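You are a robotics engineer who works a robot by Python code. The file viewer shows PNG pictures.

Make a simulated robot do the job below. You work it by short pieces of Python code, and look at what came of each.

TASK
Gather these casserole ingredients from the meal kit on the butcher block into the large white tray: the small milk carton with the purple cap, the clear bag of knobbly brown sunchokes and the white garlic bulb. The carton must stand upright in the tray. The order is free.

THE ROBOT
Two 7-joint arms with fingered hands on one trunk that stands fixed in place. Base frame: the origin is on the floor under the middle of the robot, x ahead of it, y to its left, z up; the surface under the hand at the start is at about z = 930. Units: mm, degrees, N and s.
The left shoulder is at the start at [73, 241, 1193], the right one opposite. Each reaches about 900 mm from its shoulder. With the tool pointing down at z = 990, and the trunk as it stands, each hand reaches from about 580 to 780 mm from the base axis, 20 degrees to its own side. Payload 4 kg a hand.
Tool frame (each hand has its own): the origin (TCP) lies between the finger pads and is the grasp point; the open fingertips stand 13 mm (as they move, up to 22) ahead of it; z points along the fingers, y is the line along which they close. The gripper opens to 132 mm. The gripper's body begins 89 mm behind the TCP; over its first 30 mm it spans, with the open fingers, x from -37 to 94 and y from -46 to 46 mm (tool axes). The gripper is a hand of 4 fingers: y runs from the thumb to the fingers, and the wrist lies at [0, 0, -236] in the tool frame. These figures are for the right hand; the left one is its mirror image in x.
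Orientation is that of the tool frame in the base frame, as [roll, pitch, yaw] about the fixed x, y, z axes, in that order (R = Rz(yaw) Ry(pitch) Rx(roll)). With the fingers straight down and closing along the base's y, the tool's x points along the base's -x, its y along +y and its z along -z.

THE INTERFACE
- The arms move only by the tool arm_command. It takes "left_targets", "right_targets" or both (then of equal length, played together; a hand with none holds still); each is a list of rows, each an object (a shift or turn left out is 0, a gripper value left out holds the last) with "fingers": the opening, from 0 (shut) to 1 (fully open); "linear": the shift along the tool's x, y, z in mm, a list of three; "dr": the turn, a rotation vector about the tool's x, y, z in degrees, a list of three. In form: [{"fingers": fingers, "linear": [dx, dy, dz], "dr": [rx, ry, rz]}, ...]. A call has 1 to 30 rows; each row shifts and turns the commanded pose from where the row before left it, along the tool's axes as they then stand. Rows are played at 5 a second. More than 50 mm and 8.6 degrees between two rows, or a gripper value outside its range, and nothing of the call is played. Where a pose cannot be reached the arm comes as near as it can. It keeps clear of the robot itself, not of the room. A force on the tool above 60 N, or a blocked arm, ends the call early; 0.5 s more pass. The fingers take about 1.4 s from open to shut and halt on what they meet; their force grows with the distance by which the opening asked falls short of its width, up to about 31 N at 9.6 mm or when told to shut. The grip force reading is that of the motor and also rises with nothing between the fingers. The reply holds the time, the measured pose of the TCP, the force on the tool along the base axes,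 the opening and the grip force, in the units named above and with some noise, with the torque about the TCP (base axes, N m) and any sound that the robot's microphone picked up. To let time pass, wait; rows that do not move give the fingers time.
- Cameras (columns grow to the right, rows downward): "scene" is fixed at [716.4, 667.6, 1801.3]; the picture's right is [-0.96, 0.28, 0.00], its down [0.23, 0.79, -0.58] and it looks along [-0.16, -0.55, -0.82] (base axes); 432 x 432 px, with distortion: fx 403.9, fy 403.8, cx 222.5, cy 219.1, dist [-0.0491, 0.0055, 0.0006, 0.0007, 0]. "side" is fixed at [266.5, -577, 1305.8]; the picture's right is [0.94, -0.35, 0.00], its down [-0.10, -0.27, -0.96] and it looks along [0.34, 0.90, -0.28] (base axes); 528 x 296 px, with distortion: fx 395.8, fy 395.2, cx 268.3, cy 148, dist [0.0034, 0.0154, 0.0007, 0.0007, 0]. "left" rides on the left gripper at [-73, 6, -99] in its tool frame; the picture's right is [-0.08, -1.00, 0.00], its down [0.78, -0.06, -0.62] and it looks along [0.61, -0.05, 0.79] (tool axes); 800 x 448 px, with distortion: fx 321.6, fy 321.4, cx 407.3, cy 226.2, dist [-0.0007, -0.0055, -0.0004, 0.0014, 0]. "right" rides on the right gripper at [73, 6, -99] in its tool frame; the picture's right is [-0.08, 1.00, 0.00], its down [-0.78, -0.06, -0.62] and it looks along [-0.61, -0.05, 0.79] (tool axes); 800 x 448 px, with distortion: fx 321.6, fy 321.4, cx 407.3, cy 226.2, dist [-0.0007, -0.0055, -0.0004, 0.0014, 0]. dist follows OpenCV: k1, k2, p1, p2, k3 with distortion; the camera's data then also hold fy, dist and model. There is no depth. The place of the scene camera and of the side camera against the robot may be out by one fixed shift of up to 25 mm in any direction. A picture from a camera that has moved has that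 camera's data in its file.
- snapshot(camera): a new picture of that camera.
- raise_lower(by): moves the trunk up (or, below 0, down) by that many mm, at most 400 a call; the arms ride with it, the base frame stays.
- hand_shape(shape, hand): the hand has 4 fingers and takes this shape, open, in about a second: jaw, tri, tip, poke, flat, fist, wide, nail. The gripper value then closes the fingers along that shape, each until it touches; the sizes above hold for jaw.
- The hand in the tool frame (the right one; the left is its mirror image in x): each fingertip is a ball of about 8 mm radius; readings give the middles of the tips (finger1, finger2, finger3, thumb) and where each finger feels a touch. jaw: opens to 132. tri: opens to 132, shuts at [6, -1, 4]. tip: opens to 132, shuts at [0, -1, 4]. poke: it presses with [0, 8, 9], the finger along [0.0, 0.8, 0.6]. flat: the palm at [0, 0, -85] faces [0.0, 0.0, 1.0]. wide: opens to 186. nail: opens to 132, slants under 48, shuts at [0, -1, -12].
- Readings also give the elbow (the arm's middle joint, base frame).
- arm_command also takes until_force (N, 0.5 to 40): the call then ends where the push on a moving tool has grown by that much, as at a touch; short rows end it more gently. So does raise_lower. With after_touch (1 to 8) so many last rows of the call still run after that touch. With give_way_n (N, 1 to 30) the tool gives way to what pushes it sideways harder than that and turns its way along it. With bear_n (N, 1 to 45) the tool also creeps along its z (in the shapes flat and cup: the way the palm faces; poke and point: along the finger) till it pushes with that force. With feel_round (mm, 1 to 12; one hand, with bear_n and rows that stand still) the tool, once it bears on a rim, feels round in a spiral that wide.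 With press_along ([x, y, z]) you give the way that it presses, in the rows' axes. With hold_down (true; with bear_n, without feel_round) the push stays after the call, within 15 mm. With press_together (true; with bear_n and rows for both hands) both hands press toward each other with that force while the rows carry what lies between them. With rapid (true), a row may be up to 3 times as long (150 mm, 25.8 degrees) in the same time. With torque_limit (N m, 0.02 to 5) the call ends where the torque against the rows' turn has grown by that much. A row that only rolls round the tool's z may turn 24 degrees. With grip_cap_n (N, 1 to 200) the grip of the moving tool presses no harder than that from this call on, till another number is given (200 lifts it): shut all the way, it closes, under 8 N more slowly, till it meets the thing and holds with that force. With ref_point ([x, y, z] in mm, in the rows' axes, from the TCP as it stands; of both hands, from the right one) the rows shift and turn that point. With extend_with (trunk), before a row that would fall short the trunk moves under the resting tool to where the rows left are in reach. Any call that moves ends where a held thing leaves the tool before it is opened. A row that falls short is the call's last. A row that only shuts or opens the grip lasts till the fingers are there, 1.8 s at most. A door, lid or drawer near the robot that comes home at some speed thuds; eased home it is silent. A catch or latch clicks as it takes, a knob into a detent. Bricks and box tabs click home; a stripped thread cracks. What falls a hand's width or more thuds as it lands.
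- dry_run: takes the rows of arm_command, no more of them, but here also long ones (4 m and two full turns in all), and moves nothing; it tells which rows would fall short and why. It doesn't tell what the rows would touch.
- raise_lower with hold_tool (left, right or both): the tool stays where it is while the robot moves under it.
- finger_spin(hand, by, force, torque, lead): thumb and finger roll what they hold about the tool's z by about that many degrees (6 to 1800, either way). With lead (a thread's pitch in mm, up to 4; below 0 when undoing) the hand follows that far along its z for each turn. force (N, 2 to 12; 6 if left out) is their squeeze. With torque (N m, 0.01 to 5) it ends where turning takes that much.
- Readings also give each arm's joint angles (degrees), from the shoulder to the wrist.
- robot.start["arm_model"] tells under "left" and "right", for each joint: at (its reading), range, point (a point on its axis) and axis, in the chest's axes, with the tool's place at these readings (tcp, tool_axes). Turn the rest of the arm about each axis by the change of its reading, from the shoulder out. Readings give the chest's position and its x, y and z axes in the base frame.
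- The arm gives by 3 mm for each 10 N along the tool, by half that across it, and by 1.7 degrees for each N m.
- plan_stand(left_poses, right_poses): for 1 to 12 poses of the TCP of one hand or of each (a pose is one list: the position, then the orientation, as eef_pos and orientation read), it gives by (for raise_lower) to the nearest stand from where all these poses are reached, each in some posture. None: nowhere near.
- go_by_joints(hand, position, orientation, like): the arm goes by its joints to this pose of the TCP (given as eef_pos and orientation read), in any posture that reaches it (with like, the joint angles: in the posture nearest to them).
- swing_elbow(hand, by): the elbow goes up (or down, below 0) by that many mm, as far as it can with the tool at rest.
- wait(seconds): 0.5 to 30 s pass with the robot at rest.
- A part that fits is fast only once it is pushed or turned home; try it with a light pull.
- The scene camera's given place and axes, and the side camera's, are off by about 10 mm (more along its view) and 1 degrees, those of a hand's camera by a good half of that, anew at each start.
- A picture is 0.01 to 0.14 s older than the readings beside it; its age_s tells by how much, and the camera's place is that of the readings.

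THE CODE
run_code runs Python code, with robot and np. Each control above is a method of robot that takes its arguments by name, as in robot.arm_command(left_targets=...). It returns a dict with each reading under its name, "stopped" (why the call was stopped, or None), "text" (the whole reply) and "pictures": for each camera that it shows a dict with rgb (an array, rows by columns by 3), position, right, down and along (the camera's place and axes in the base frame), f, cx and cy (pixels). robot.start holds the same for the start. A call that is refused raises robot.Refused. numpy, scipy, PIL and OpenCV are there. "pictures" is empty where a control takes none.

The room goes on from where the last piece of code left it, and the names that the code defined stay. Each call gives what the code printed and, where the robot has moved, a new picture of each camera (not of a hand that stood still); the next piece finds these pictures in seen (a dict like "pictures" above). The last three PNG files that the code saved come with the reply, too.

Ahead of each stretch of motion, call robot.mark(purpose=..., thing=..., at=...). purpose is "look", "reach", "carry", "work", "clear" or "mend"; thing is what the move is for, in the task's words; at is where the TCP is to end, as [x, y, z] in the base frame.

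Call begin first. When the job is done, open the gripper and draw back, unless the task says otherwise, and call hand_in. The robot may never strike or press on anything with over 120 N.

Request:
begin()

```text
The code runs in /workdir/runs/start0.
time: 0.0
left_eef_pos: [421.8, 359.1, 1159.1]
left_orientation: [-179.9, 0.1, 179.9]
left_force: [0.0, -0.1, 0.1]
left_ft_torque: [0.01, -0.02, -0.01]
left_width: 131.5
left_grasp_force: 0.1
left_shape: jaw
left_fingertips: [[-23.8, 74.2, 5.1], [0.0, 74.6, 5.3], [22.4, 74.1, 4.7], [0.1, -75.9, 3.9]]
left_joint angles: [169.5, -13.7, -32.9, 112.0, 22.1, -63.6, 49.7]
left_elbow: [186.2, 177.5, 1513.4]
right_eef_pos: [561.4, -92.3, 1162.1]
right_orientation: [-180.0, -0.1, -180.0]
right_force: [-0.2, 0.1, 0.0]
right_ft_torque: [0.03, 0.02, -0.03]
right_width: 132.0
right_grasp_force: 0.0
right_shape: jaw
right_fingertips: [[22.9, 74.3, 5.3], [0.5, 74.3, 5.3], [-22.9, 73.4, 5.0], [-0.3, -75.5, 3.6]]
right_joint angles: [152.4, -0.7, 25.6, 78.1, -13.6, -72.2, -63.5]
right_elbow: [280.2, -224.1, 1466.4]
trunk travel left (down, up): [-206.0, 145.0]
chest position: [52.5, 0.6, 1194.6]
chest axes: [[0.9961, -0.0004, -0.0877], [0.0004, 1.0, 0.0], [0.0877, 0.0, 0.9961]]
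at 0 s; pictures: scene, right, left, side
```

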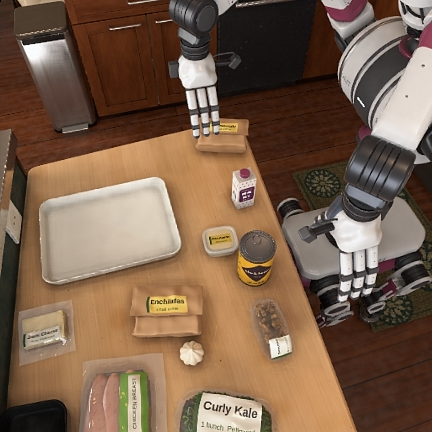

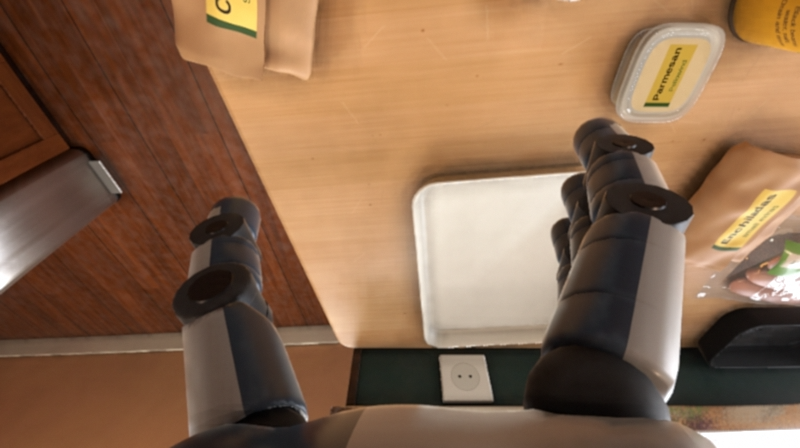

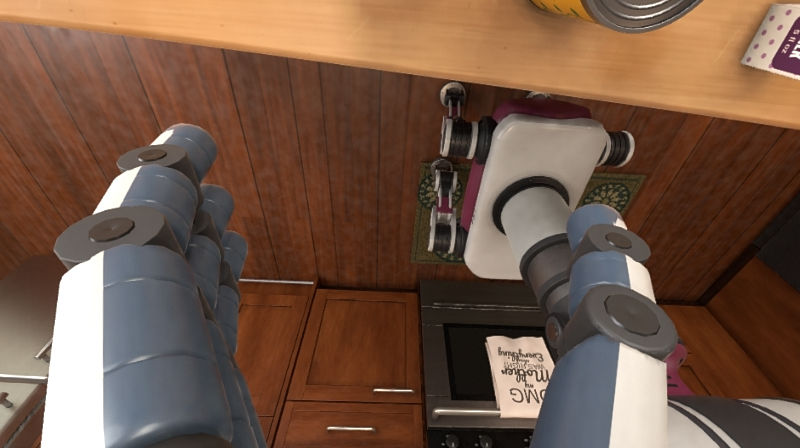

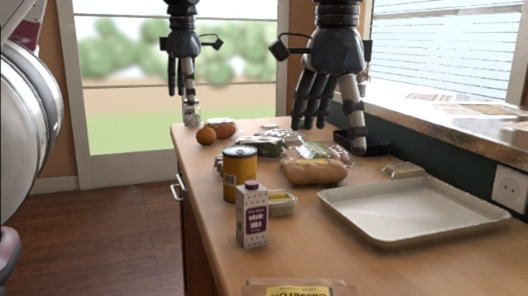

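```python
import numpy as np, cv2, json
from PIL import Image
S=robot.start
print(S.keys())
for k,p in S['pictures'].items():
    print(k,{a:(b if a!='rgb' else b.shape) for a,b in p.items()})
print(S['arm_model'])
def up(p,box,sc,name):
    im=Image.fromarray(p['rgb']).crop(box); im=im.resize((im.width*sc,im.height*sc),Image.BICUBIC); im.save(name)
P0=S['pictures']
up(P0['scene'],(0,100,330,432),4,'a.png')
up(P0['side'],(150,90,528,296),4,'b.png')
```

```text
dict_keys(['stopped', 'text', 'time', 'left_eef_pos', 'left_orientation', 'left_force', 'left_ft_torque', 'left_width', 'left_grasp_force', 'left_shape', 'left_fingertips', 'left_joint angles', 'left_elbow', 'right_eef_pos', 'right_orientation', 'right_force', 'right_ft_torque', 'right_width', 'right_grasp_force', 'right_shape', 'right_fingertips', 'right_joint angles', 'right_elbow', 'trunk travel left (down, up)', 'chest position', 'chest axes', 'pictures', 'arm_model'])
scene {'position': array([ 716.4,  667.6, 1801.3]), 'right': array([-0.9609,  0.277 ,  0.    ]), 'down': array([ 0.2266,  0.786 , -0.5752]), 'along': array([-0.1594, -0.5527, -0.818 ]), 'f': 403.9, 'cx': 222.5, 'cy': 219.1, 'fy': 403.8, 'dist': array([-0.0491,  0.0055,  0.0006,  0.0007,  0.    ]), 'model': 'radial', 'age_s': 0.041, 'rgb': (432, 432, 3)}
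right {'position': array([ 489.9,  -85.7, 1260.5]), 'right': array([ 0.0783,  0.9969, -0.001 ]), 'down': array([ 0.7851, -0.0611,  0.6163]), 'along': array([ 0.6144, -0.049 , -0.7875]), 'f': 321.6, 'cx': 407.3, 'cy': 226.2, 'fy': 321.4, 'dist': array([-0.0007, -0.0055, -0.0004,  0.0014,  0.    ]), 'model': 'radial', 'age_s': 0.025, 'rgb': (448, 800, 3)}
left {'position': array([ 495.2,  363. , 1258.1]), 'right': array([ 7.550e-02, -9.971e-01,  3.000e-04]), 'down': array([-0.7858, -0.0593,  0.6156]), 'along': array([-0.6138, -0.0467, -0.7881]), 'f': 321.6, 'cx': 407.3, 'cy': 226.2, 'fy': 321.4, 'dist': array([-0.0007, -0.0055, -0.0004,  0.0014,  0.    ]), 'model': 'radial', 'age_s': 0.038, 'rgb': (448, 800, 3)}
side {'position': array([ 266.5, -577. , 1305.8]), 'right': array([ 0.9351, -0.3544,  0.    ]), 'down': array([-0.1009, -0.2663, -0.9586]), 'along': array([ 0.3397,  0.8964, -0.2848]), 'f': 395.8, 'cx': 268.3, 'cy': 148.0, 'fy': 395.2, 'dist': array([0.0034, 0.0154, 0.0007, 0.0007, 0.    ]), 'model': 'radial', 'age_s': 0.015, 'rgb': (296, 528, 3)}
{'left': {'at': [169.55, -13.72, -32.93, 112.0, 22.14, -63.62, 49.72], 'range': [[-66.0, 170.0], [-23.0, 147.0], [-147.0, 147.0], [2.0, 144.0], [-164.0, 164.0], [-115.0, 115.0], [-172.0, 172.0]], 'point': [[20.0, 170.2, 0.0], [20.0, 241.2, 0.0], [38.2, 216.8, 98.4], [106.3, 175.9, 327.1], [194.0, 233.8, 315.1], [349.4, 358.4, 232.9], [354.3, 358.5, 178.1]], 'axis': [[0.0, -1.0, 0.0], [-0.9834, 0.0, 0.1814], [-0.1762, 0.2371, -0.9554], [-0.4985, 0.8154, 0.2943], [-0.721, -0.5785, 0.3815], [0.6431, -0.7636, 0.0575], [-0.0893, -0.0001, 0.996]], 'slides': [False, False, False, False, False, False, False], 'tcp': [370.5, 358.5, -2.5], 'tool_axes': [[-0.996, 0.0012, -0.0893], [0.0012, 1.0, 0.0002], [0.0893, 0.0001, -0.996]]}, 'right':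 {'at': [152.44, -0.66, 25.6, 78.07, -13.61, -72.24, -63.46], 'range': [[-66.0, 170.0], [-23.0, 147.0], [-147.0, 147.0], [2.0, 144.0], [-164.0, 164.0], [-115.0, 115.0], [-172.0, 172.0]], 'point': [[20.0, -170.2, 0.0], [20.0, -241.2, 0.0], [67.6, -240.0, 91.3], [203.0, -224.1, 291.4], [300.6, -183.4, 297.2], [489.2, -91.8, 247.8], [494.0, -91.8, 193.0]], 'axis': [[0.0, -1.0, 0.0], [0.8865, 0.0, -0.4627], [0.4626, 0.0115, 0.8865], [-0.3879, 0.9017, 0.1908], [0.8756, 0.4252, -0.2292], [0.4447, -0.8948, 0.0391], [0.0877, 0.0, -0.9961]], 'slides': [False, False, False, False, False, False, False], 'tcp': [509.9, -91.8, 12.4], 'tool_axes': [[-0.9961, 0.0004, -0.0877], [0.0004, 1.0, 0.0001], [0.0877, 0.0, -0.9961]]}}
at 0 s; pictures: a.png, b.png
```

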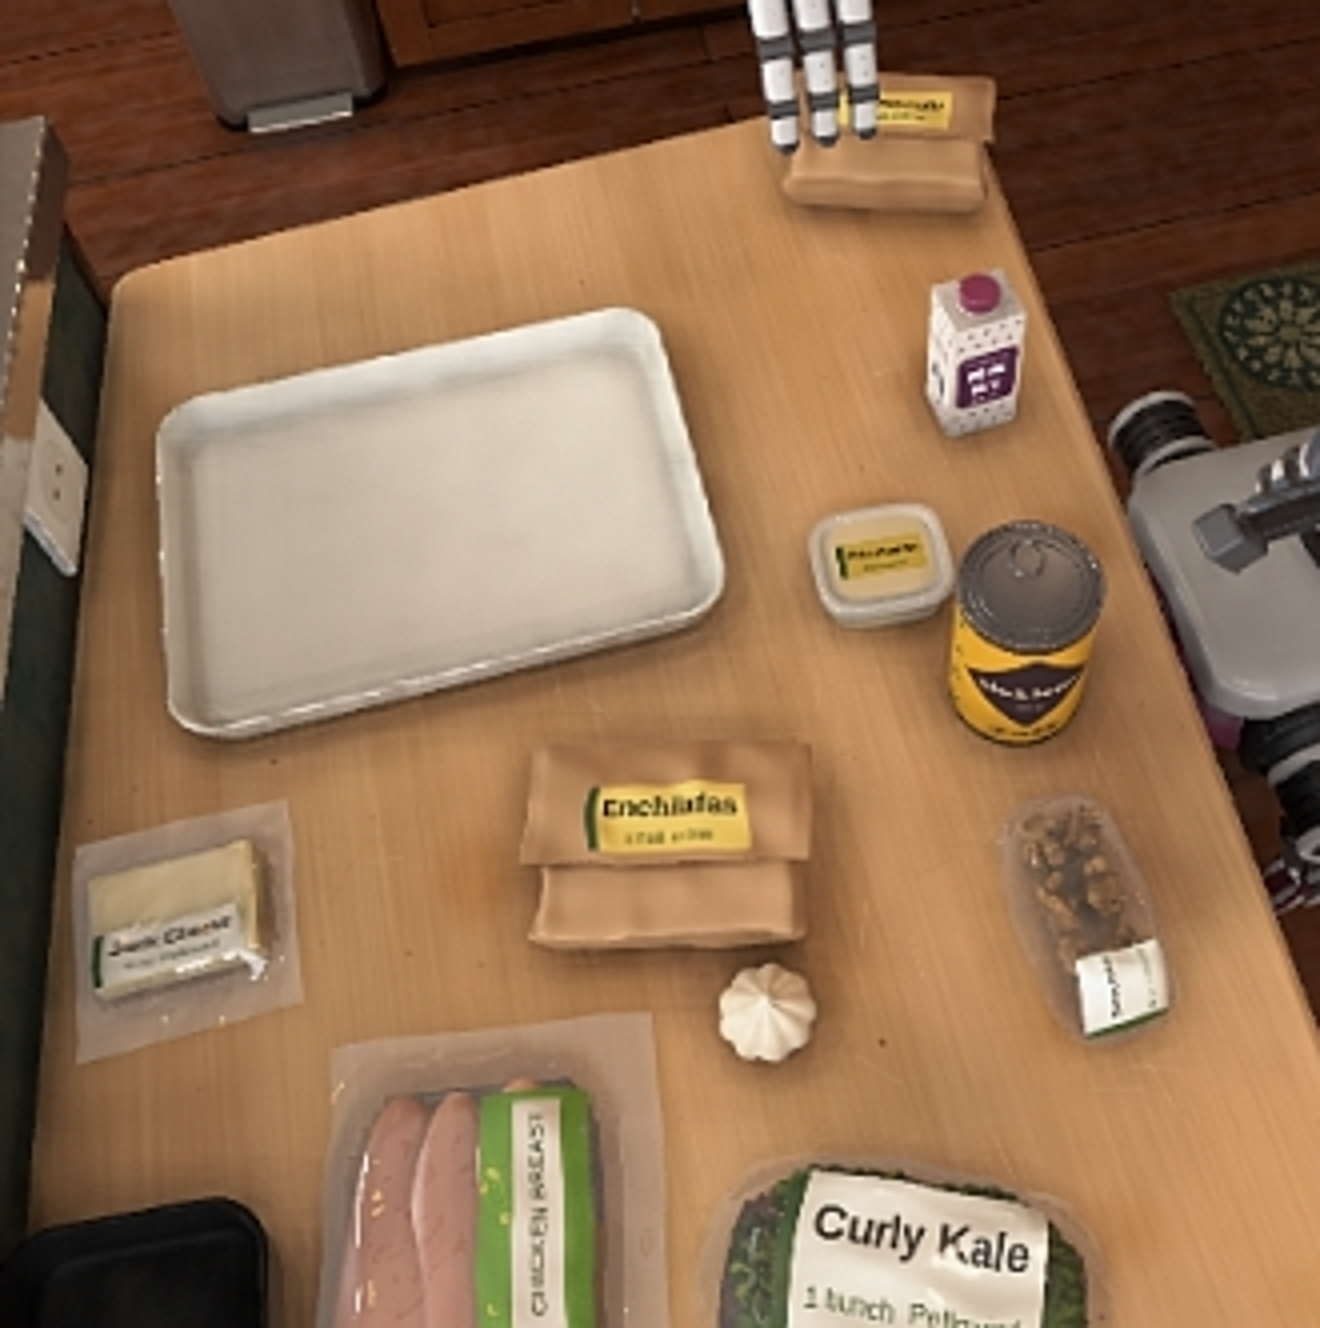

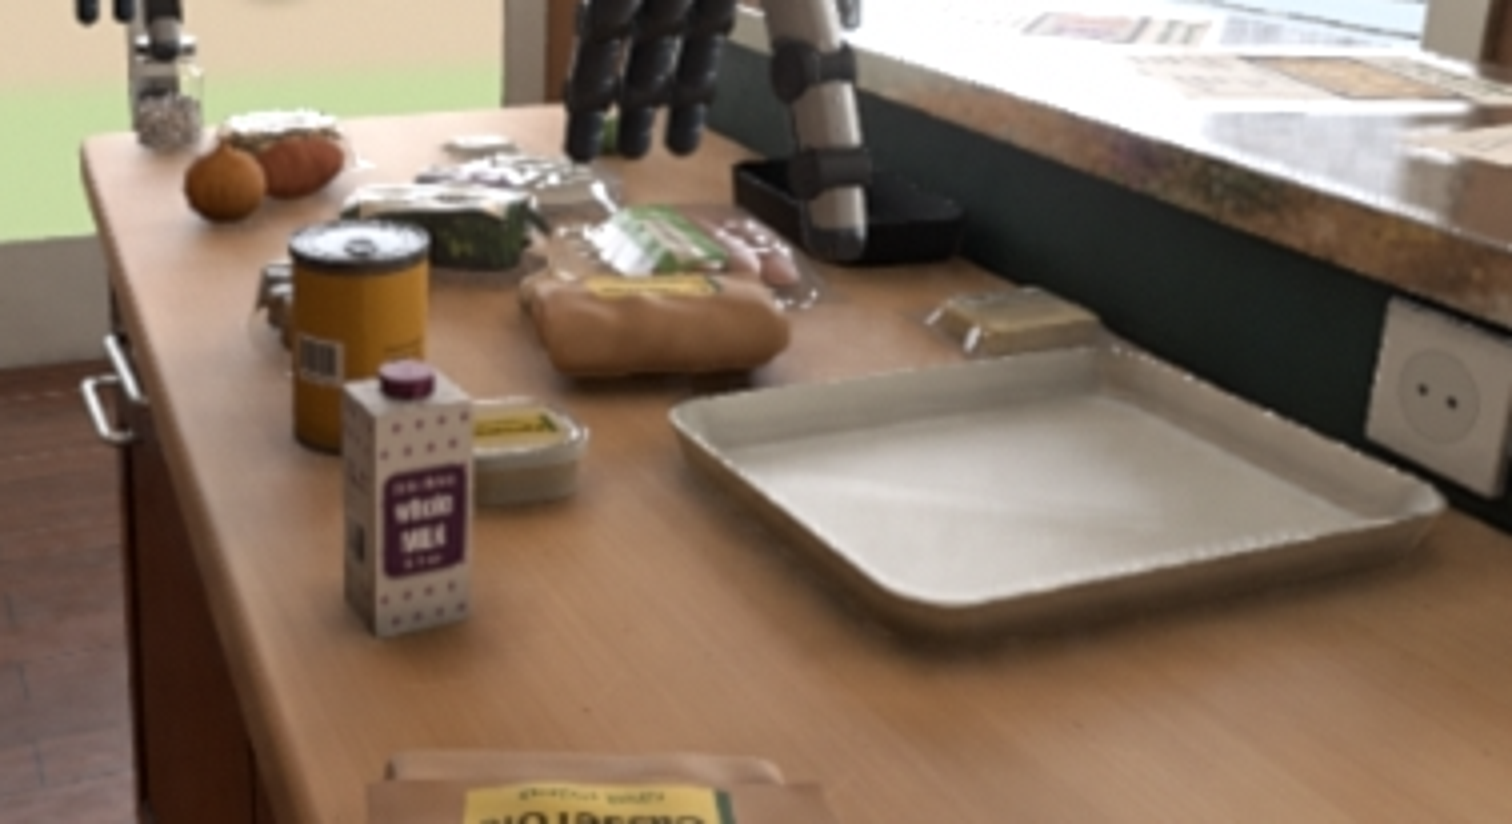

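```python
from scipy.spatial.transform import Rotation as Rot
def K(p): return np.array([[p['f'],0,p['cx']],[0,p.get('fy',p['f']),p['cy']],[0,0,1.]])
def Rc(p): return np.array([p['right'],p['down'],p['along']]).T
def ray(p,uv):
    n=cv2.undistortPoints(np.array([[uv]],float),K(p),np.array(p['dist'],float))[0,0]
    d=Rc(p)@np.array([n[0],n[1],1.]); return np.array(p['position'],float),d/np.linalg.norm(d)
def onz(p,uv,z):
    o,d=ray(p,uv); return o+d*(z-o[2])/d[2]
def proj(p,X):
    X=np.atleast_2d(X).astype(float); c=(X-p['position'])@Rc(p)
    return cv2.projectPoints(c,np.zeros(3),np.zeros(3),K(p),np.array(p['dist'],float))[0][:,0]
def tri(*obs):
    A=np.zeros((3,3));b=np.zeros(3);rs=[]
    for p,uv in obs:
        o,d=ray(p,uv);M=np.eye(3)-np.outer(d,d);A+=M;b+=M@o;rs.append((o,M))
    X=np.linalg.solve(A,b);return X.round(1),[round(float(np.linalg.norm(M@(X-o))),1) for o,M in rs]
def RR(o): return Rot.from_euler('xyz',o,degrees=True).as_matrix()
np.set_printoptions(precision=1,suppress=True)
sc,sd,cr,cl=P0['scene'],P0['side'],P0['right'],P0['left']
A=lambda x,y:((x+.5)/4-.5,100+(y+.5)/4-.5)
B=lambda x,y:(150+(x+.5)/4-.5,90+(y+.5)/4-.5)
for h in ['left','right']:
    T=np.array(S[h+'_fingertips'])@RR(S[h+'_orientation']).T+S[h+'_eef_pos']
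    print(h,T,proj(sc,T),proj(sd,T))
print('cap',tri((sc,A(980,291)),(sd,B(407,371))))
print('can',tri((sc,A(1030,583)),(sd,B(360,241))))
print('parm',tri((sc,A(880,558)),(cr,(670,74))), tri((sc,A(880,558)),(sd,B(505,428))))
print('garlic',onz(sc,A(767,1012),955))
print('bag',[onz(sc,A(*u),945) for u in [(1055,795),(1130,1040),(1015,900),(1160,880)]])
print('tray',[onz(sc,A(*u),955) for u in [(645,315),(718,603),(185,730),(165,412)]])
print('tray sd',[onz(sd,B(*u),955) for u in [(925,603),(672,410),(1105,345),(1445,505)]])
print('tray r',[onz(cr,u,955) for u in [(418,188),(428,343)]])
up(sc,(170,60,400,330),5,'a.png'); up(sd,(140,0,400,170),5,'b.png')
```

```text
left [[ 445.7  433.2 1153.9]
 [ 421.9  433.7 1153.7]
 [ 399.5  433.2 1154.2]
 [ 421.6  283.2 1155.3]] [[334.3 291.7]
 [346.7 288.5]
 [358.1 284.9]
 [313.  220.4]] [[193.7  92.6]
 [184.3  93.2]
 [175.3  93.5]
 [195.3 102.2]]
right [[ 538.5  -18.  1156.8]
 [ 560.9  -18.  1156.8]
 [ 584.3  -18.9 1157.1]
 [ 561.7 -167.8 1158.5]] [[214.3 129.3]
 [205.  131.1]
 [195.1 132.7]
 [189.7  91.4]] [[303.3 127.2]
 [315.8 126.1]
 [328.8 124.9]
 [370.3 149.9]]
cap (array([ 473.4,   40. , 1049.4]), [4.7, 4.7])
can (array([ 512.8,  246.8, 1046.4]), [3.3, 3.3])
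parm (array([576.2, 146. , 946.6]), [2.7, 2.7]) (array([569.7, 157.6, 959.8]), [6.8, 6.8])
garlic [708.4 405.2 955. ]
bag [array([521.2, 327.3, 945. ]), array([529.3, 469.1, 945. ]), array([562.9, 379.9, 945. ]), array([482.2, 391.5, 945. ])]
tray [array([677. , -83.6, 955. ]), array([678.6, 155.9, 955. ]), array([997.1, 154.2, 955. ]), array([1002.1,  -90.2,  955. ])]
tray sd [array([667.8, -70.8, 955. ]), array([664.9, 159.5, 955. ]), array([967.9, 156.9, 955. ]), array([964.8, -80.2, 955. ])]
tray r [array([675.8, -88.8, 955. ]), array([980.5, -89.6, 955. ])]
at 0 s; pictures: a.png, b.png
```

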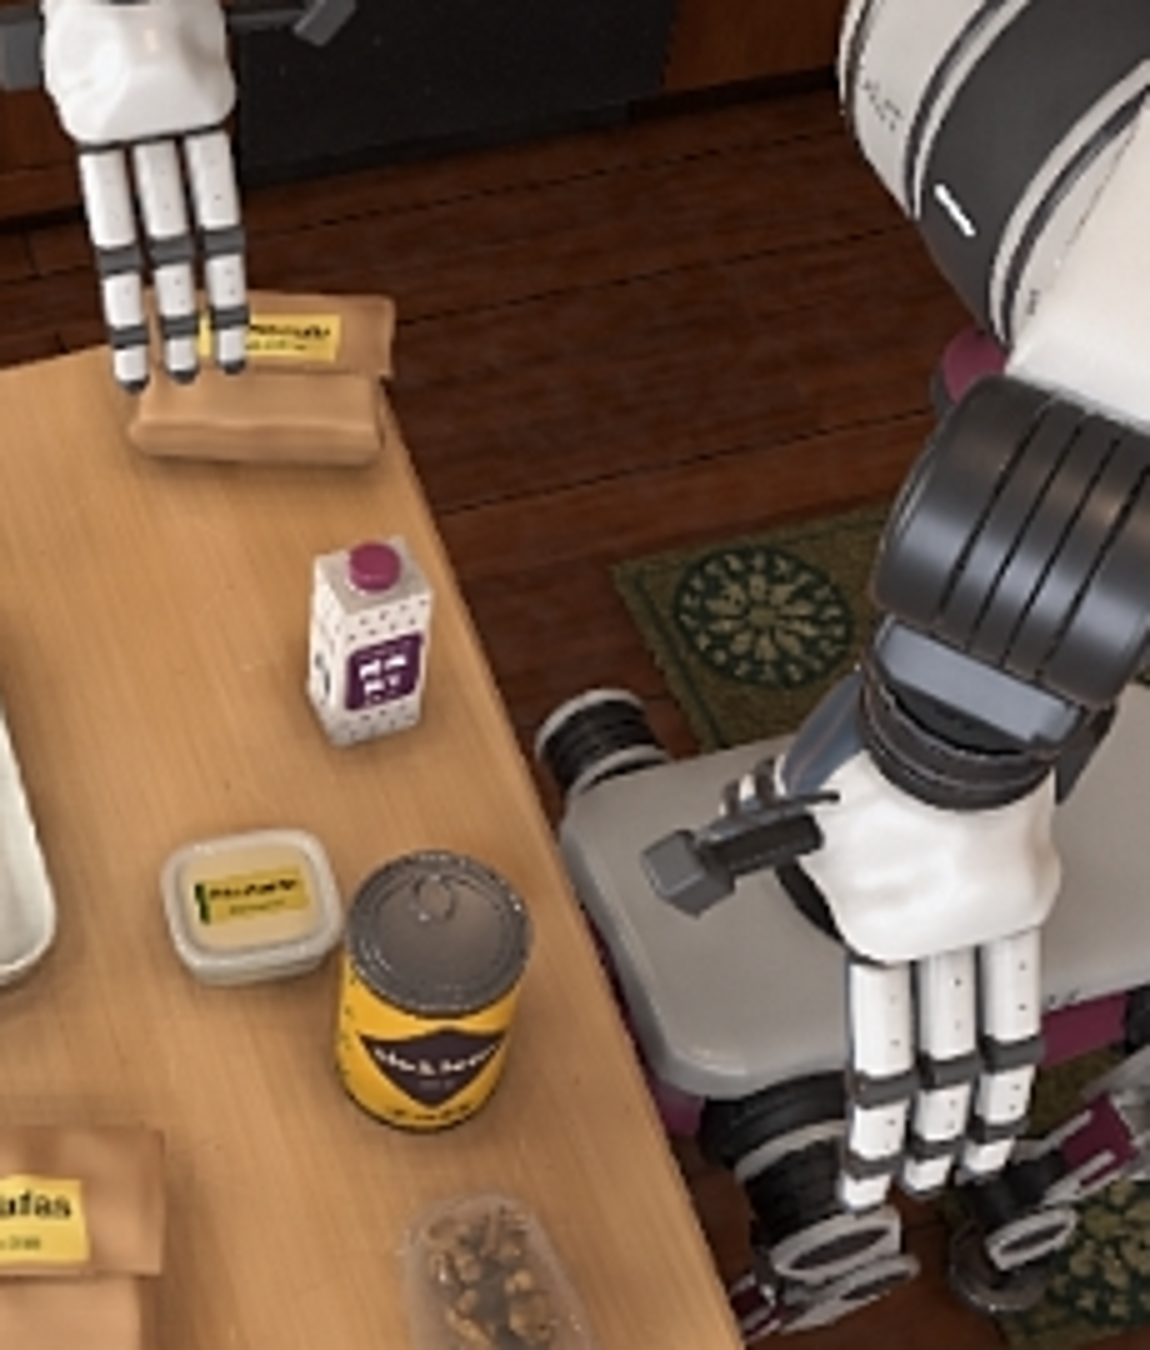

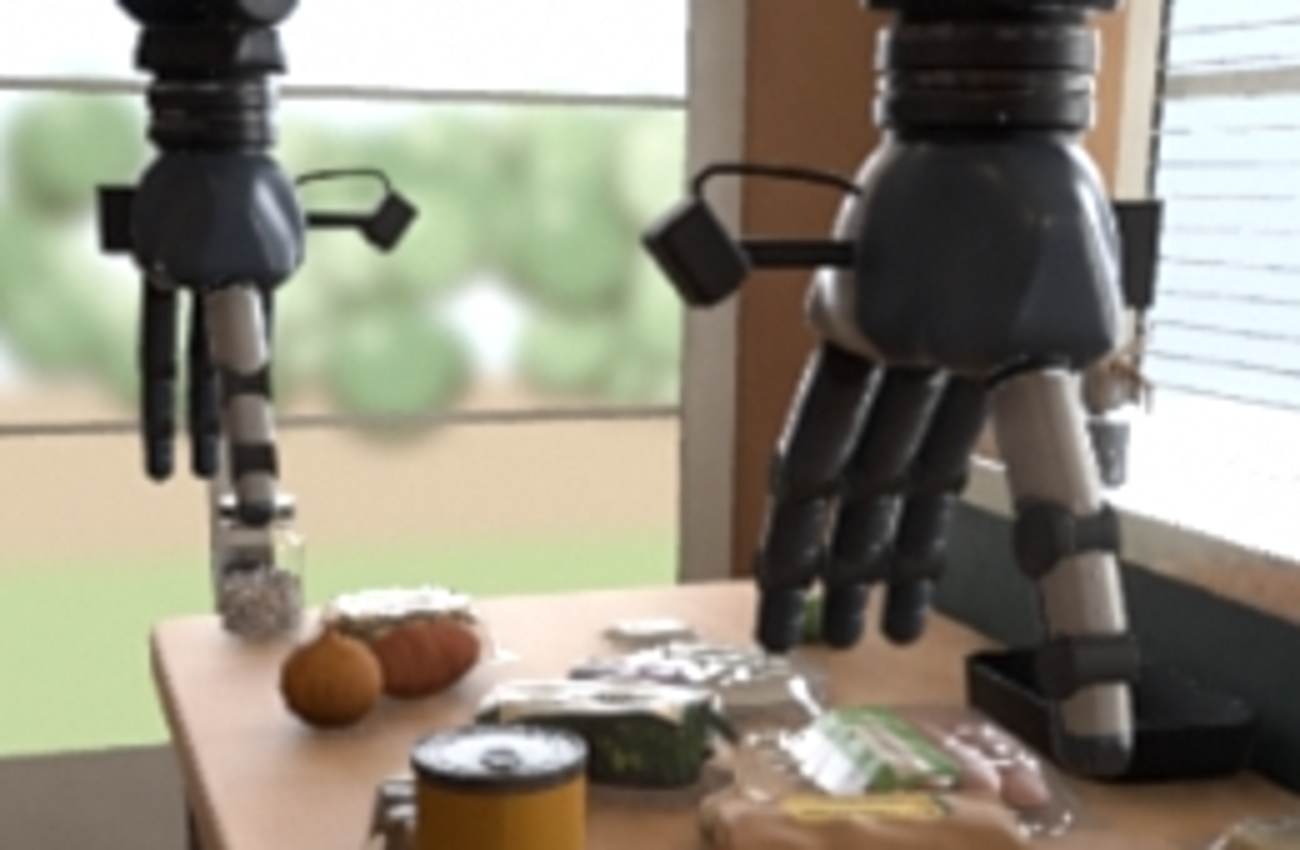

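```python
up(cr,(400,0,800,400),3,'a.png'); up(cl,(500,0,800,150),4,'b.png'); up(sc,(190,155,300,300),9,'c.png')
```

```text
at 0 s; pictures: a.png, b.png, c.png
```

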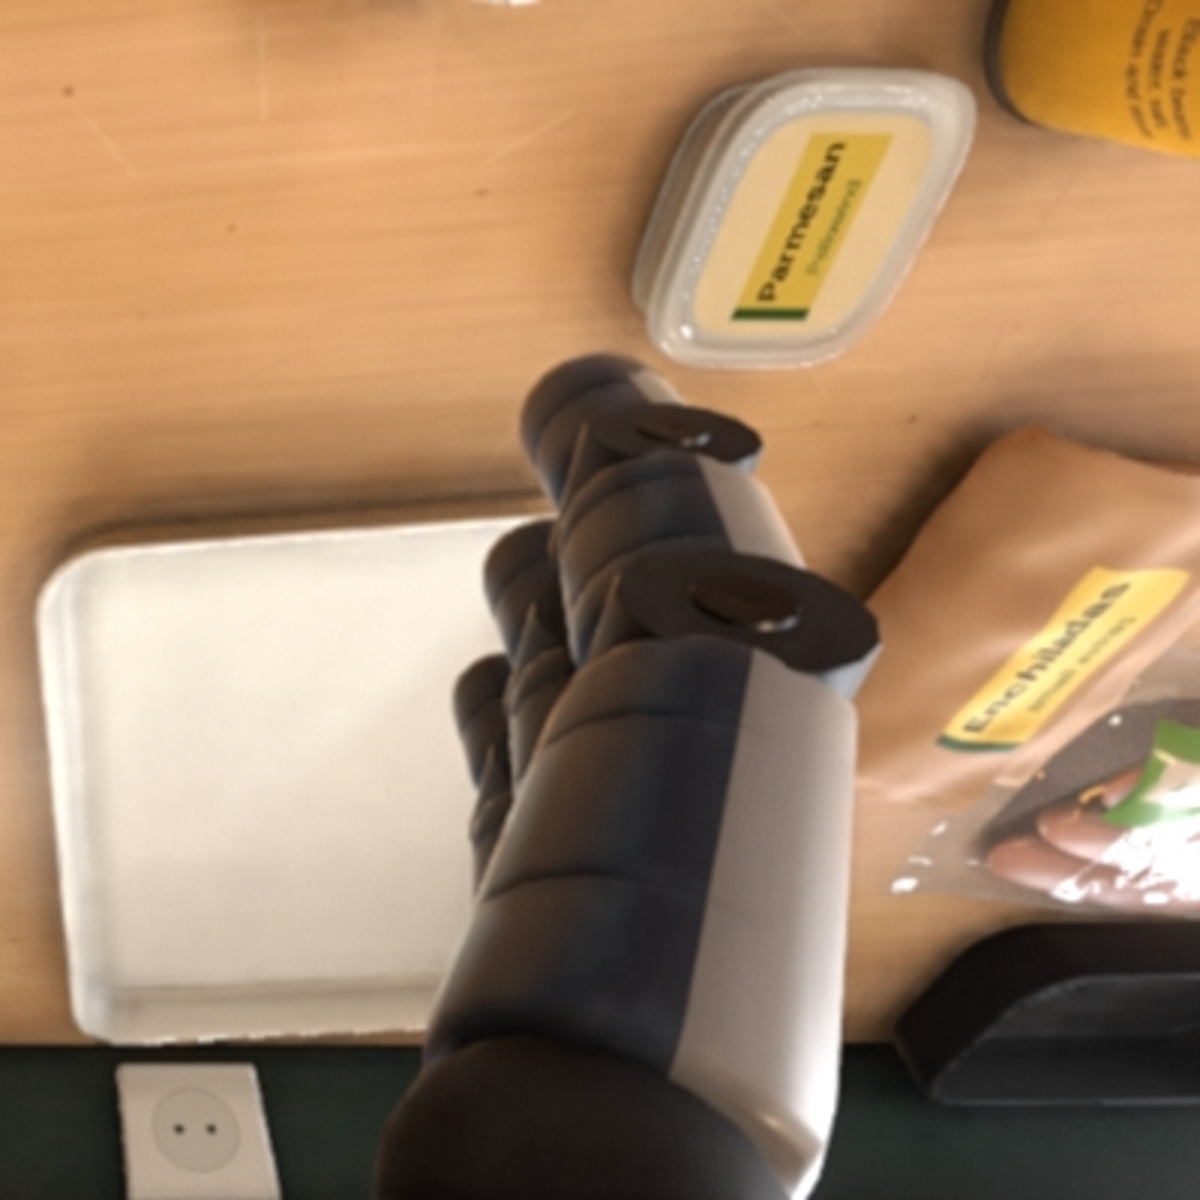

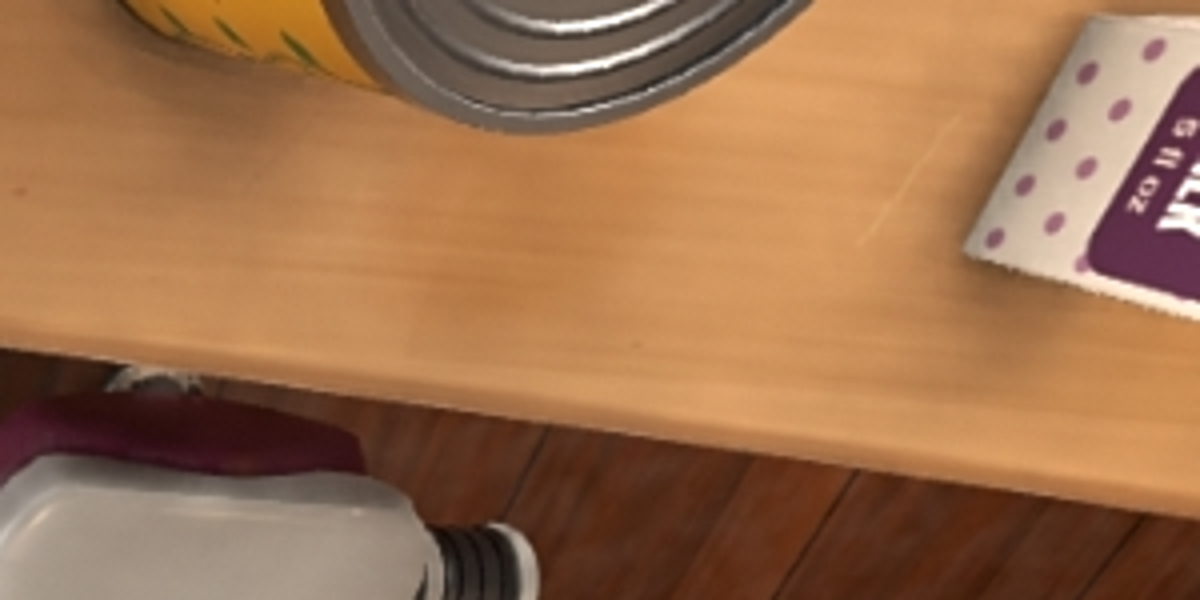

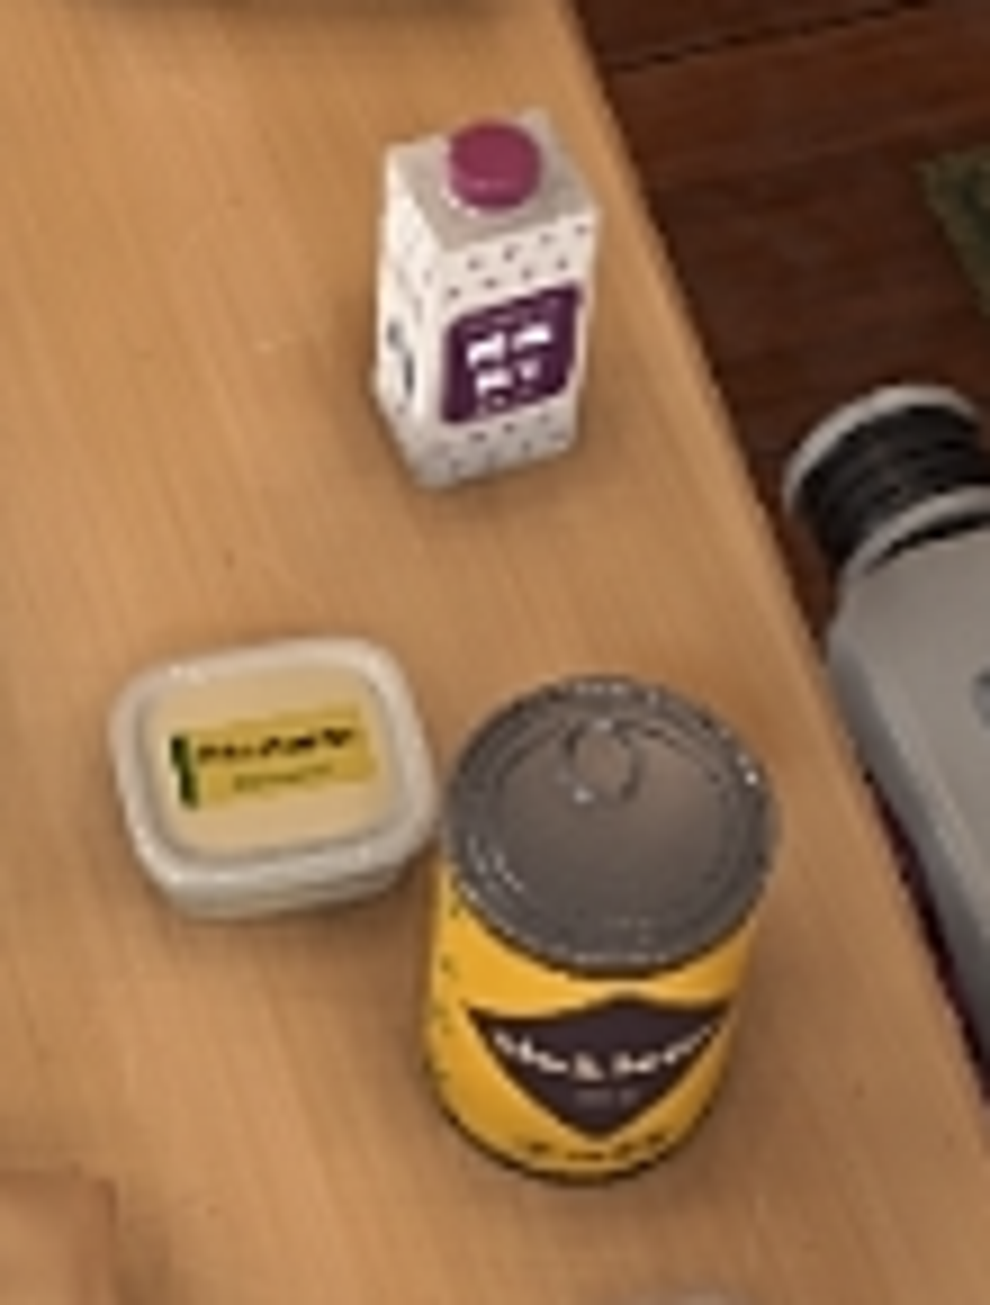

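```python
from scipy.optimize import least_squares
def Z(x0,y0,s): return lambda x,y:(x0+(x+.5)/s-.5,y0+(y+.5)/s-.5)
C=Z(190,155,9);Rr=Z(400,0,3);Ll=Z(500,0,4);A5=Z(170,60,5);B5=Z(140,0,5)
FT={h:np.array(S[h+'_fingertips'])@RR(S[h+'_orientation']).T+S[h+'_eef_pos'] for h in['left','right']}
known=[(sc,'scene',FT['right'][0],A5(231,358)),(sc,'scene',FT['right'][1],A5(180,367)),(sc,'scene',FT['right'][2],A5(130,377)),
(sc,'scene',FT['left'][0],A5(864,1190)),(sc,'scene',FT['left'][1],A5(926,1177)),(sc,'scene',FT['left'][2],A5(984,1160)),
(sd,'side',FT['right'][0],B5(780,630)),(sd,'side',FT['right'][1],B5(843,625)),(sd,'side',FT['right'][2],B5(905,622)),(sd,'side',FT['right'][3],B5(1095,742)),
(sd,'side',FT['left'][2],B5(160,465)),(sd,'side',FT['left'][1],B5(204,463)),(sd,'side',FT['left'][3],B5(256,508))]
pts={
'cap':[(sc,'scene',C(495,157)),(sd,'side',B(407,371))],
'can':[(sc,'scene',C(610,825)),(sd,'side',B(360,241))],
'c_b_xp_yp':[(sc,'scene',C(425,492)),(cl,'left',Ll(1090,15))],
'c_b_xm_yp':[(sc,'scene',C(573,448)),(cl,'left',Ll(963,250)),(sd,'side',B(346,598))],
'c_t_xm_yp':[(sc,'scene',C(598,208)),(sd,'side',B(345,384))],
'c_t_xm_ym':[(sc,'scene',C(543,112)),(sd,'side',B(376,414))],
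'c_t_xp_ym':[(sc,'scene',C(388,153)),(sd,'side',B(473,402))],
'p1':[(sc,'scene',C(168,738)),(cr,'right',Rr(731,320))],
'p2':[(sc,'scene',C(184,811)),(cr,'right',Rr(803,320))],
'p3':[(sc,'scene',C(358,703)),(cr,'right',Rr(812,133))],
'p4':[(sc,'scene',C(378,773)),(cr,'right',Rr(894,134))],
'e1':[(sc,'scene',A(587,850)),(cr,'right',Rr(1016,750))],
'e2':[(sc,'scene',A(750,848)),(cr,'right',Rr(1190,571))],
'e3':[(sc,'scene',A(744,783)),(cr,'right',Rr(1095,567))],
'sock':[(sc,'scene',A(57,482)),(cr,'right',Rr(195,1129)),(sd,'side',B(1437,395))],
't1':[(sc,'scene',A(645,315)),(cr,'right',Rr(58,568)),(sd,'side',B(925,603))],
't2':[(sc,'scene',A(718,603)),(sd,'side',B(672,410))],
't3':[(sc,'scene',A(185,730)),(sd,'side',B(1105,345))],
't4':[(sc,'scene',A(165,412)),(sd,'side',B(1440,510)),(cr,'right',Rr(85,1035))],
}
cams=['scene','side','left','right']
def corr(p,v):
    q=dict(p);R=Rc(p)
    U,_,Vt=np.linalg.svd(R);R=U@Vt
    R2=R@Rot.from_rotvec(np.radians(v[3:])).as_matrix()
    q['position']=np.array(p['position'])+R@v[:3];q['right'],q['down'],q['along']=R2.T;return q
def fit():
    names=list(pts);X0=np.array([tri(*[(p,uv) for p,c,uv in pts[n]])[0] for n in names])
    def res(x):
        V={c:x[6*i:6*i+6] for i,c in enumerate(cams)};X=x[24:].reshape(-1,3);r=[]
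        for p,c,Xk,uv in known: r+=list((proj(corr(p,V[c]),Xk)[0]-uv)/0.8)
        for n,Xn in zip(names,X):
            for p,c,uv in pts[n]: r+=list((proj(corr(p,V[c]),Xn)[0]-uv)/(2. if n[0]=='t' else 1.))
            if n.startswith('c_b') or n.startswith('tab'): r.append((Xn[2]-930)/4)
        for c in cams:
            s=(15,1.) if c in('scene','side') else (4,.6)
            r+=list(V[c][:3]/s[0])+list(V[c][3:]/s[1])
        return np.array(r)
    o=least_squares(res,np.r_[np.zeros(24),X0.ravel()],loss='soft_l1')
    V={c:o.x[6*i:6*i+6] for i,c in enumerate(cams)}
    print('rms',np.sqrt(np.mean(o.fun**2)),np.abs(o.fun).max());print(V)
    XX=dict(zip(names,o.x[24:].reshape(-1,3)))
    for n in names:print(n,XX[n],[np.round(proj(corr(p,V[c]),XX[n])[0]-uv,1).tolist() for p,c,uv in pts[n]])
    return V,XX
# own fingertips in the hand cameras
print(proj(cr,FT['right']),proj(cl,FT['left']))
V,XX=fit()
s2=corr(sc,V['scene']);d2=corr(sd,V['side'])
print('garlic',onz(s2,A(767,1012),955),onz(s2,A(720,1012),955),onz(s2,A(816,1012),955))
print('bag',[onz(s2,A(*u),945) for u in [(1055,795),(1130,1040),(1015,900),(1160,880)]])
print('ench',[onz(s2,A(*u),945) for u in [(530,945),(805,938),(810,742),(535,745)]])
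print('kale',[onz(s2,A(*u),960) for u in [(740,1180),(850,1160),(1070,1200)]])
print('chick',[onz(s2,A(*u),932) for u in [(652,1013),(665,1200)]])
up(sc,(160,280,310,400),8,'a.png')
```

```text
[[619.9 137.3]
 [600.5 193.7]
 [582.5 241. ]
 [217.4 222.5]] [[190.9 139.8]
 [210.7 197.9]
 [226.9 242.7]
 [590.7 224.5]]
rms 0.3968973299122721 2.3515526110469622
{'scene': array([-14.8,  -1.5,  25.7,   0.5,   0.7,   0.1]), 'side': array([  6.7,   7.3, -15.3,   0.3,   0.5,  -0.7]), 'left': array([ 1.3,  1.8, -0.4, -0.1,  0.2,  0.3]), 'right': array([-1.9, -0.5, -9.4, -0. , -0.1,  0.2])}
cap [ 477.6   26.9 1048.4] [[0.2, 0.0], [0.2, 0.0]]
can [ 518.8  234.7 1046.2] [[-0.1, 0.0], [-0.2, -0.0]]
c_b_xp_yp [499.7  46.6 929.8] [[0.0, 0.2], [0.1, 0.0]]
c_b_xm_yp [453.4  44.1 931.3] [[-0.1, 0.2], [0.0, 0.0], [0.0, 0.1]]
c_t_xm_yp [ 453.8   44.  1038.8] [[0.0, -0.0], [0.0, 0.0]]
c_t_xm_ym [ 456.6    6.4 1038.8] [[0.1, 0.0], [0.1, 0.0]]
c_t_xp_ym [ 501.9    8.2 1037.6] [[0.2, 0.0], [0.1, -0.0]]
p1 [599.6 126.2 959.1] [[-0.2, -0.0], [0.0, -0.0]]
p2 [601.6 149.4 958.5] [[-0.2, -0.0], [0.0, -0.1]]
p3 [547.5 129.9 959.6] [[-0.3, -0.0], [0.0, -0.1]]
p4 [549.4 153.  959.9] [[-0.5, 0.0], [0.0, -0.1]]
e1 [776.  287.5 981.8] [[0.7, 0.2], [-0.1, 0.3]]
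e2 [695.  308.  978.4] [[-0.0, -0.0], [0.0, -0.0]]
e3 [689.7 271.2 979.4] [[-0.2, -0.0], [0.0, -0.1]]
sock [1045.6  -33.5  986. ] [[0.2, 0.3], [-0.2, 0.3], [-0.1, 0.1]]
t1 [673.7 -90.2 958.6] [[-0.5, 0.1], [-0.3, 0.4], [-1.0, 0.2]]
t2 [675.7 143.6 957. ] [[0.0, 0.0], [0.0, -0.0]]
t3 [984.6 143.7 960.2] [[0.2, 0.1], [0.2, -0.1]]
t4 [985.4 -93.  957.7] [[1.5, 0.9], [1.7, -1.3], [0.2, -0.5]]
garlic [706.9 386.9 955. ] [730.  380.2 955. ] [682.9 393.9 955. ]
bag [array([522.5, 311.2, 945. ]), array([531.8, 450.4, 945. ]), array([564. , 362.7, 945. ]), array([484.7, 374.4, 945. ])]
ench [array([818.5, 314.4, 945. ]), array([677.7, 351.2, 945. ]), array([645.6, 241. , 945. ]), array([796.6, 199.2, 945. ])]
kale [array([739.3, 463.5, 960. ]), array([686.2, 469.4, 960. ]), array([590.5, 516.9, 960. ])]
chick [array([764.5, 363.4, 932. ]), array([777.5, 456. , 932. ])]
at 0 s; pictures: a.png
```

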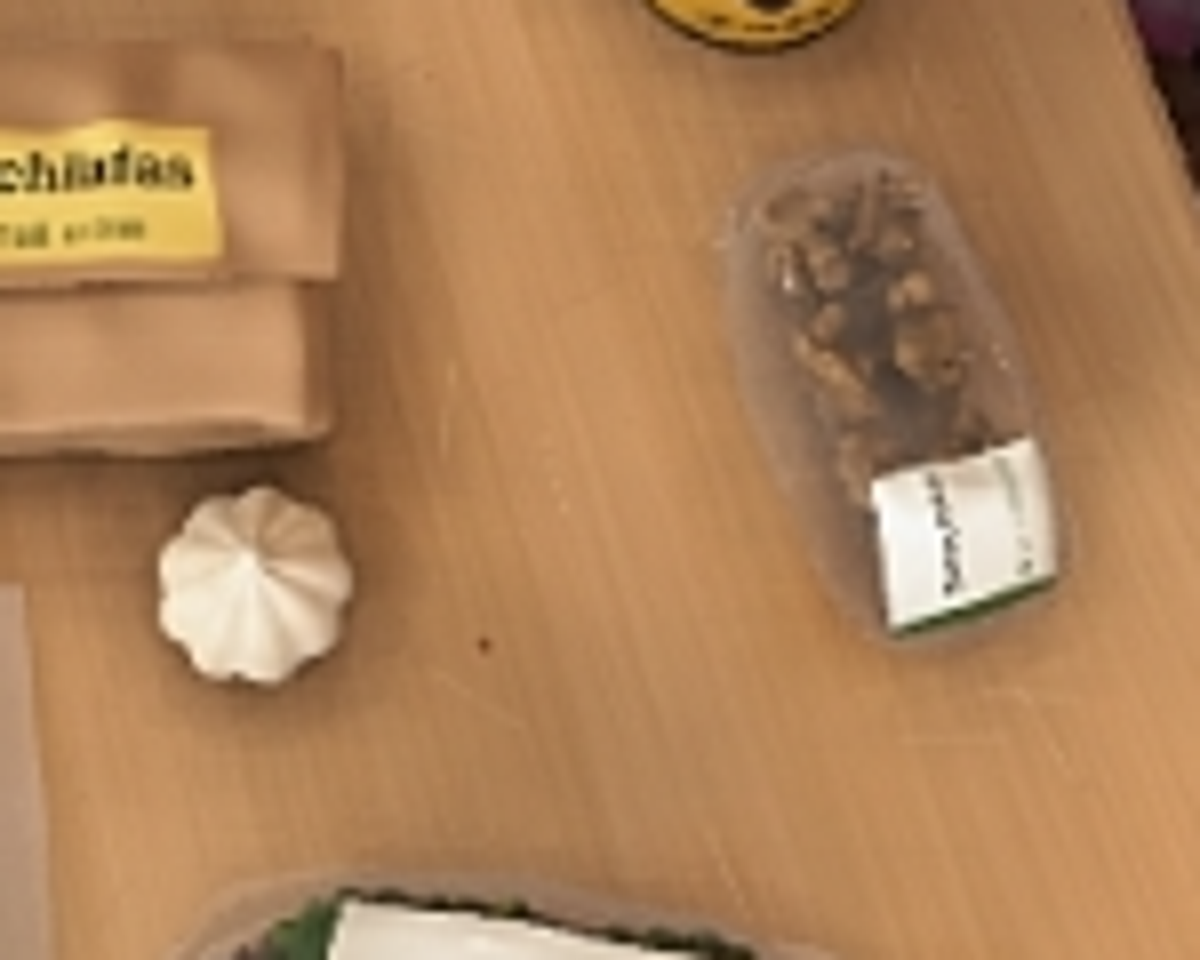

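```python
AM=S['arm_model']; ST=dict(S)
def fk(h,q,st=None):
    st=st or ST; m=AM[h]; R=np.eye(3);t=np.zeros(3);el=None
    for i in range(7):
        a=np.array(m['axis'][i]);a=a/np.linalg.norm(a);p=np.array(m['point'][i])
        if i==3: el=R@p+t
        Ri=Rot.from_rotvec(a*np.radians(q[i]-m['at'][i])).as_matrix()
        t=t+R@(p-Ri@p);R=R@Ri
    Cx=np.array(st['chest axes']).T;c=np.array(st['chest position'])
    return Cx@(R@np.array(m['tcp'])+t)+c, Cx@R@np.array(m['tool_axes']).T, Cx@el+c
def ik(h,p,R,q0,st=None):
    lo,hi=np.array(AM[h]['range']).T
    def f(q):
        pp,Rq,_=fk(h,q,st); return np.r_[pp-p,300*Rot.from_matrix(Rq@R.T).as_rotvec(),0.01*(q-q0)]
    o=least_squares(f,np.clip(q0,lo+2.1,hi-2.1),bounds=(lo+2,hi-2));return o.x,np.linalg.norm(o.fun[:6])
R0=np.diag([-1.,1,-1])
def ori(yaw=0,lean=0,az=0):
    # yaw about base z; lean: fingers tilt toward azimuth az
    ax=np.array([np.sin(np.radians(az)),-np.cos(np.radians(az)),0])
    return Rot.from_rotvec(ax*np.radians(lean)).as_matrix()@Rot.from_euler('z',yaw,degrees=True).as_matrix()@R0
def eul(R): return Rot.from_matrix(R).as_euler('xyz',degrees=True).tolist()
def cur(h): return np.array(ST[h+'_eef_pos']),RR(ST[h+'_orientation'])
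def rel(p0,Ra,p1,Rb,f=None):
    r={'linear':(Ra.T@(np.array(p1)-p0)).tolist(),'dr':np.degrees(Rot.from_matrix(Ra.T@Rb).as_rotvec()).tolist()}
    if f is not None:r['fingers']=float(f)
    return r
def dry(h,poses):
    p,R=cur(h);rows=[]
    for p1,R1 in poses: rows.append(rel(p,R,p1,R1));p,R=np.array(p1,float),R1
    return robot.dry_run(**{h+'_targets':rows})['text']
print(ori(0,20,0)[:,2])
print('carton',dry('right',[([478,26,1110],ori(3)),([478,26,1010],ori(3)),([478,26,1080],ori(3)),([730,-45,1080],ori(3)),([730,-45,1015],ori(3))]))
for yw in(-94,86):
  print('bag',yw,dry('left',[([526,378,1080],ori(yw)),([526,378,945],ori(yw)),([526,378,1100],ori(yw)),([740,80,1100],ori(yw)),([740,70,950],ori(yw))]))
  print('garlic',yw,dry('left',[([707,387,1080],ori(yw,10,20)),([707,387,950],ori(yw,10,20))]))
```

```text
[ 0.3  0.  -0.9]
carton right hand would fall short: row 4, 5 (row 4: the arm is stretched; short by 41.0 mm and 0.0 degrees; the last pose is in reach with the trunk moved by -100.0 mm; with extend_with the robot looks for a place from which the rows are in reach)
right fingertips at the last pose, as now bent (base frame): [[704.0, 28.0, 1010.0], [727.0, 29.0, 1010.0], [750.0, 31.0, 1010.0], [735.0, -119.0, 1011.0]]
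bag -94 left hand would fall short: row 4, 5 (row 4: the arm is stretched; short by 54.0 mm and 0.0 degrees; the last pose is in reach with the trunk moved by -150.0 mm; with extend_with the robot looks for a place from which the rows are in reach)
left fingertips at the last pose, as now bent (base frame): [[812.0, 42.0, 945.0], [814.0, 65.0, 945.0], [815.0, 88.0, 945.0], [664.0, 75.0, 946.0]]
garlic -94 every row is in reach
left fingertips at the last pose, as now bent (base frame): [[779.0, 359.0, 956.0], [780.0, 382.0, 957.0], [782.0, 405.0, 959.0], [633.0, 393.0, 934.0]]
bag 86 left hand would fall short: row 4, 5 (row 4: the arm would meet the robot's body; short by 101.0 mm and 0.0 degrees; the last pose is in reach with the trunk moved by -150.0 mm; with extend_with the robot looks for a place from which the rows are in reach)
left fingertips at the last pose, as now bent (base frame): [[668.0, 98.0, 945.0], [666.0, 75.0, 945.0], [665.0, 52.0, 945.0], [816.0, 65.0, 946.0]]
garlic 86 every row is in reach
left fingertips at the last pose, as now bent (base frame): [[636.0, 416.0, 935.0], [635.0, 393.0, 934.0], [633.0, 370.0, 932.0], [782.0, 381.0, 958.0]]
at 0 s; pictures: scene, side
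```

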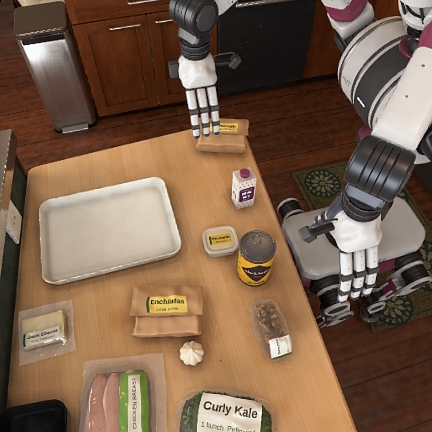

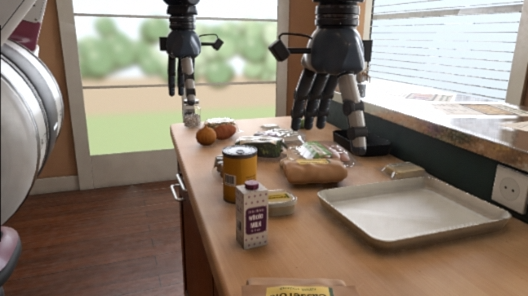

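```python
pose=lambda p,R:list(map(float,p))+eul(R)
def ps(l=None,r=None):
    kw={}
    if l:kw['left_poses']=[pose(*a) for a in l]
    if r:kw['right_poses']=[pose(*a) for a in r]
    o=robot.plan_stand(**kw);return o['text'] if isinstance(o,dict) else o
for x in (740,780,820,860):
    print(x,'L vert',ps(l=[([x,60,950],ori(-20))]),'| L15',ps(l=[([x,60,950],ori(-15,15,-15))]))
qL=np.array(S['left_joint angles']);qR=np.array(S['right_joint angles'])
def chain(h,poses,q=None):
    q=np.array(ST[h+'_joint angles']) if q is None else q
    for p,R in poses:
        q,e=ik(h,np.array(p,float),R,q);print(h,p,q,round(e,1),'elbow',fk(h,q)[2])
    return q
chain('right',[([478,26,1010],ori(3,25,3)),([760,-40,1015],ori(12,25,12))])
chain('right',[([478,26,1010],ori(3,35,3)),([800,-40,1015],ori(12,35,12))])
print(dry('right',[([450,26,1090],ori(3,30,3)),([478,26,1010],ori(3,30,3)),([478,26,1080],ori(3,30,3)),([770,-40,1080],ori(12,30,12)),([770,-40,1015],ori(12,30,12))]))
chain('left',[([526,378,950],ori(-94,15,-94)),([740,60,950],ori(-15,15,-15))])
chain('left',[([707,387,950],ori(-100,15,-100)),([740,60,950],ori(-15,15,-15))])
```

```text
740 L vert by: -200.0 | L15 by: -200.0
780 L vert by: None | L15 by: -200.0
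820 L vert by: None | L15 by: -200.0
860 L vert by: None | L15 by: None
right [478, 26, 1010] [161.7 -21.   35.3 115.6 -44.4 -18.4 -11.6] 0.0 elbow [ 219.4 -101.2 1471.5]
right [760, -40, 1015] [120.1  -2.9  35.1  53.  -43.6 -46.5 -64.6] 0.0 elbow [ 392.6 -206.1 1315.1]
right [478, 26, 1010] [ 143.6   -3.5   51.7  121.8 -100.6  -48.4   32.3] 0.0 elbow [ 312.1 -196.1 1436.2]
right [800, -40, 1015] [108.9   5.6  61.   52.1 -82.7 -48.1 -52.2] 0.0 elbow [ 410.  -247.9 1260.8]
every row is in reach
right fingertips at the last pose, as now bent (base frame): [[738.0, 29.0, 999.0], [758.0, 33.0, 1011.0], [777.0, 37.0, 1022.0], [788.0, -113.0, 1012.0]]
left [526, 378, 950] [142.3  27.3  -6.3  93.   -2.5 -46.5 -25. ] 0.0 elbow [ 300.5  402.1 1395.4]
left [740, 60, 950] [116.4 -20.5 -10.1  46.3  20.9 -50.8  81.6] 0.0 elbow [ 384.5  126.3 1282.5]
left [707, 387, 950] [ 98.9  16.4 -15.7  10.6  27.8 -89.5 -29.7] 11.3 elbow [ 400.7  346.4 1185.8]
left [740, 60, 950] [116.3 -21.  -11.3  46.3  22.4 -51.   80.9] 0.0 elbow [ 383.9  124.3 1281.9]
at 0 s; pictures: scene, side
```

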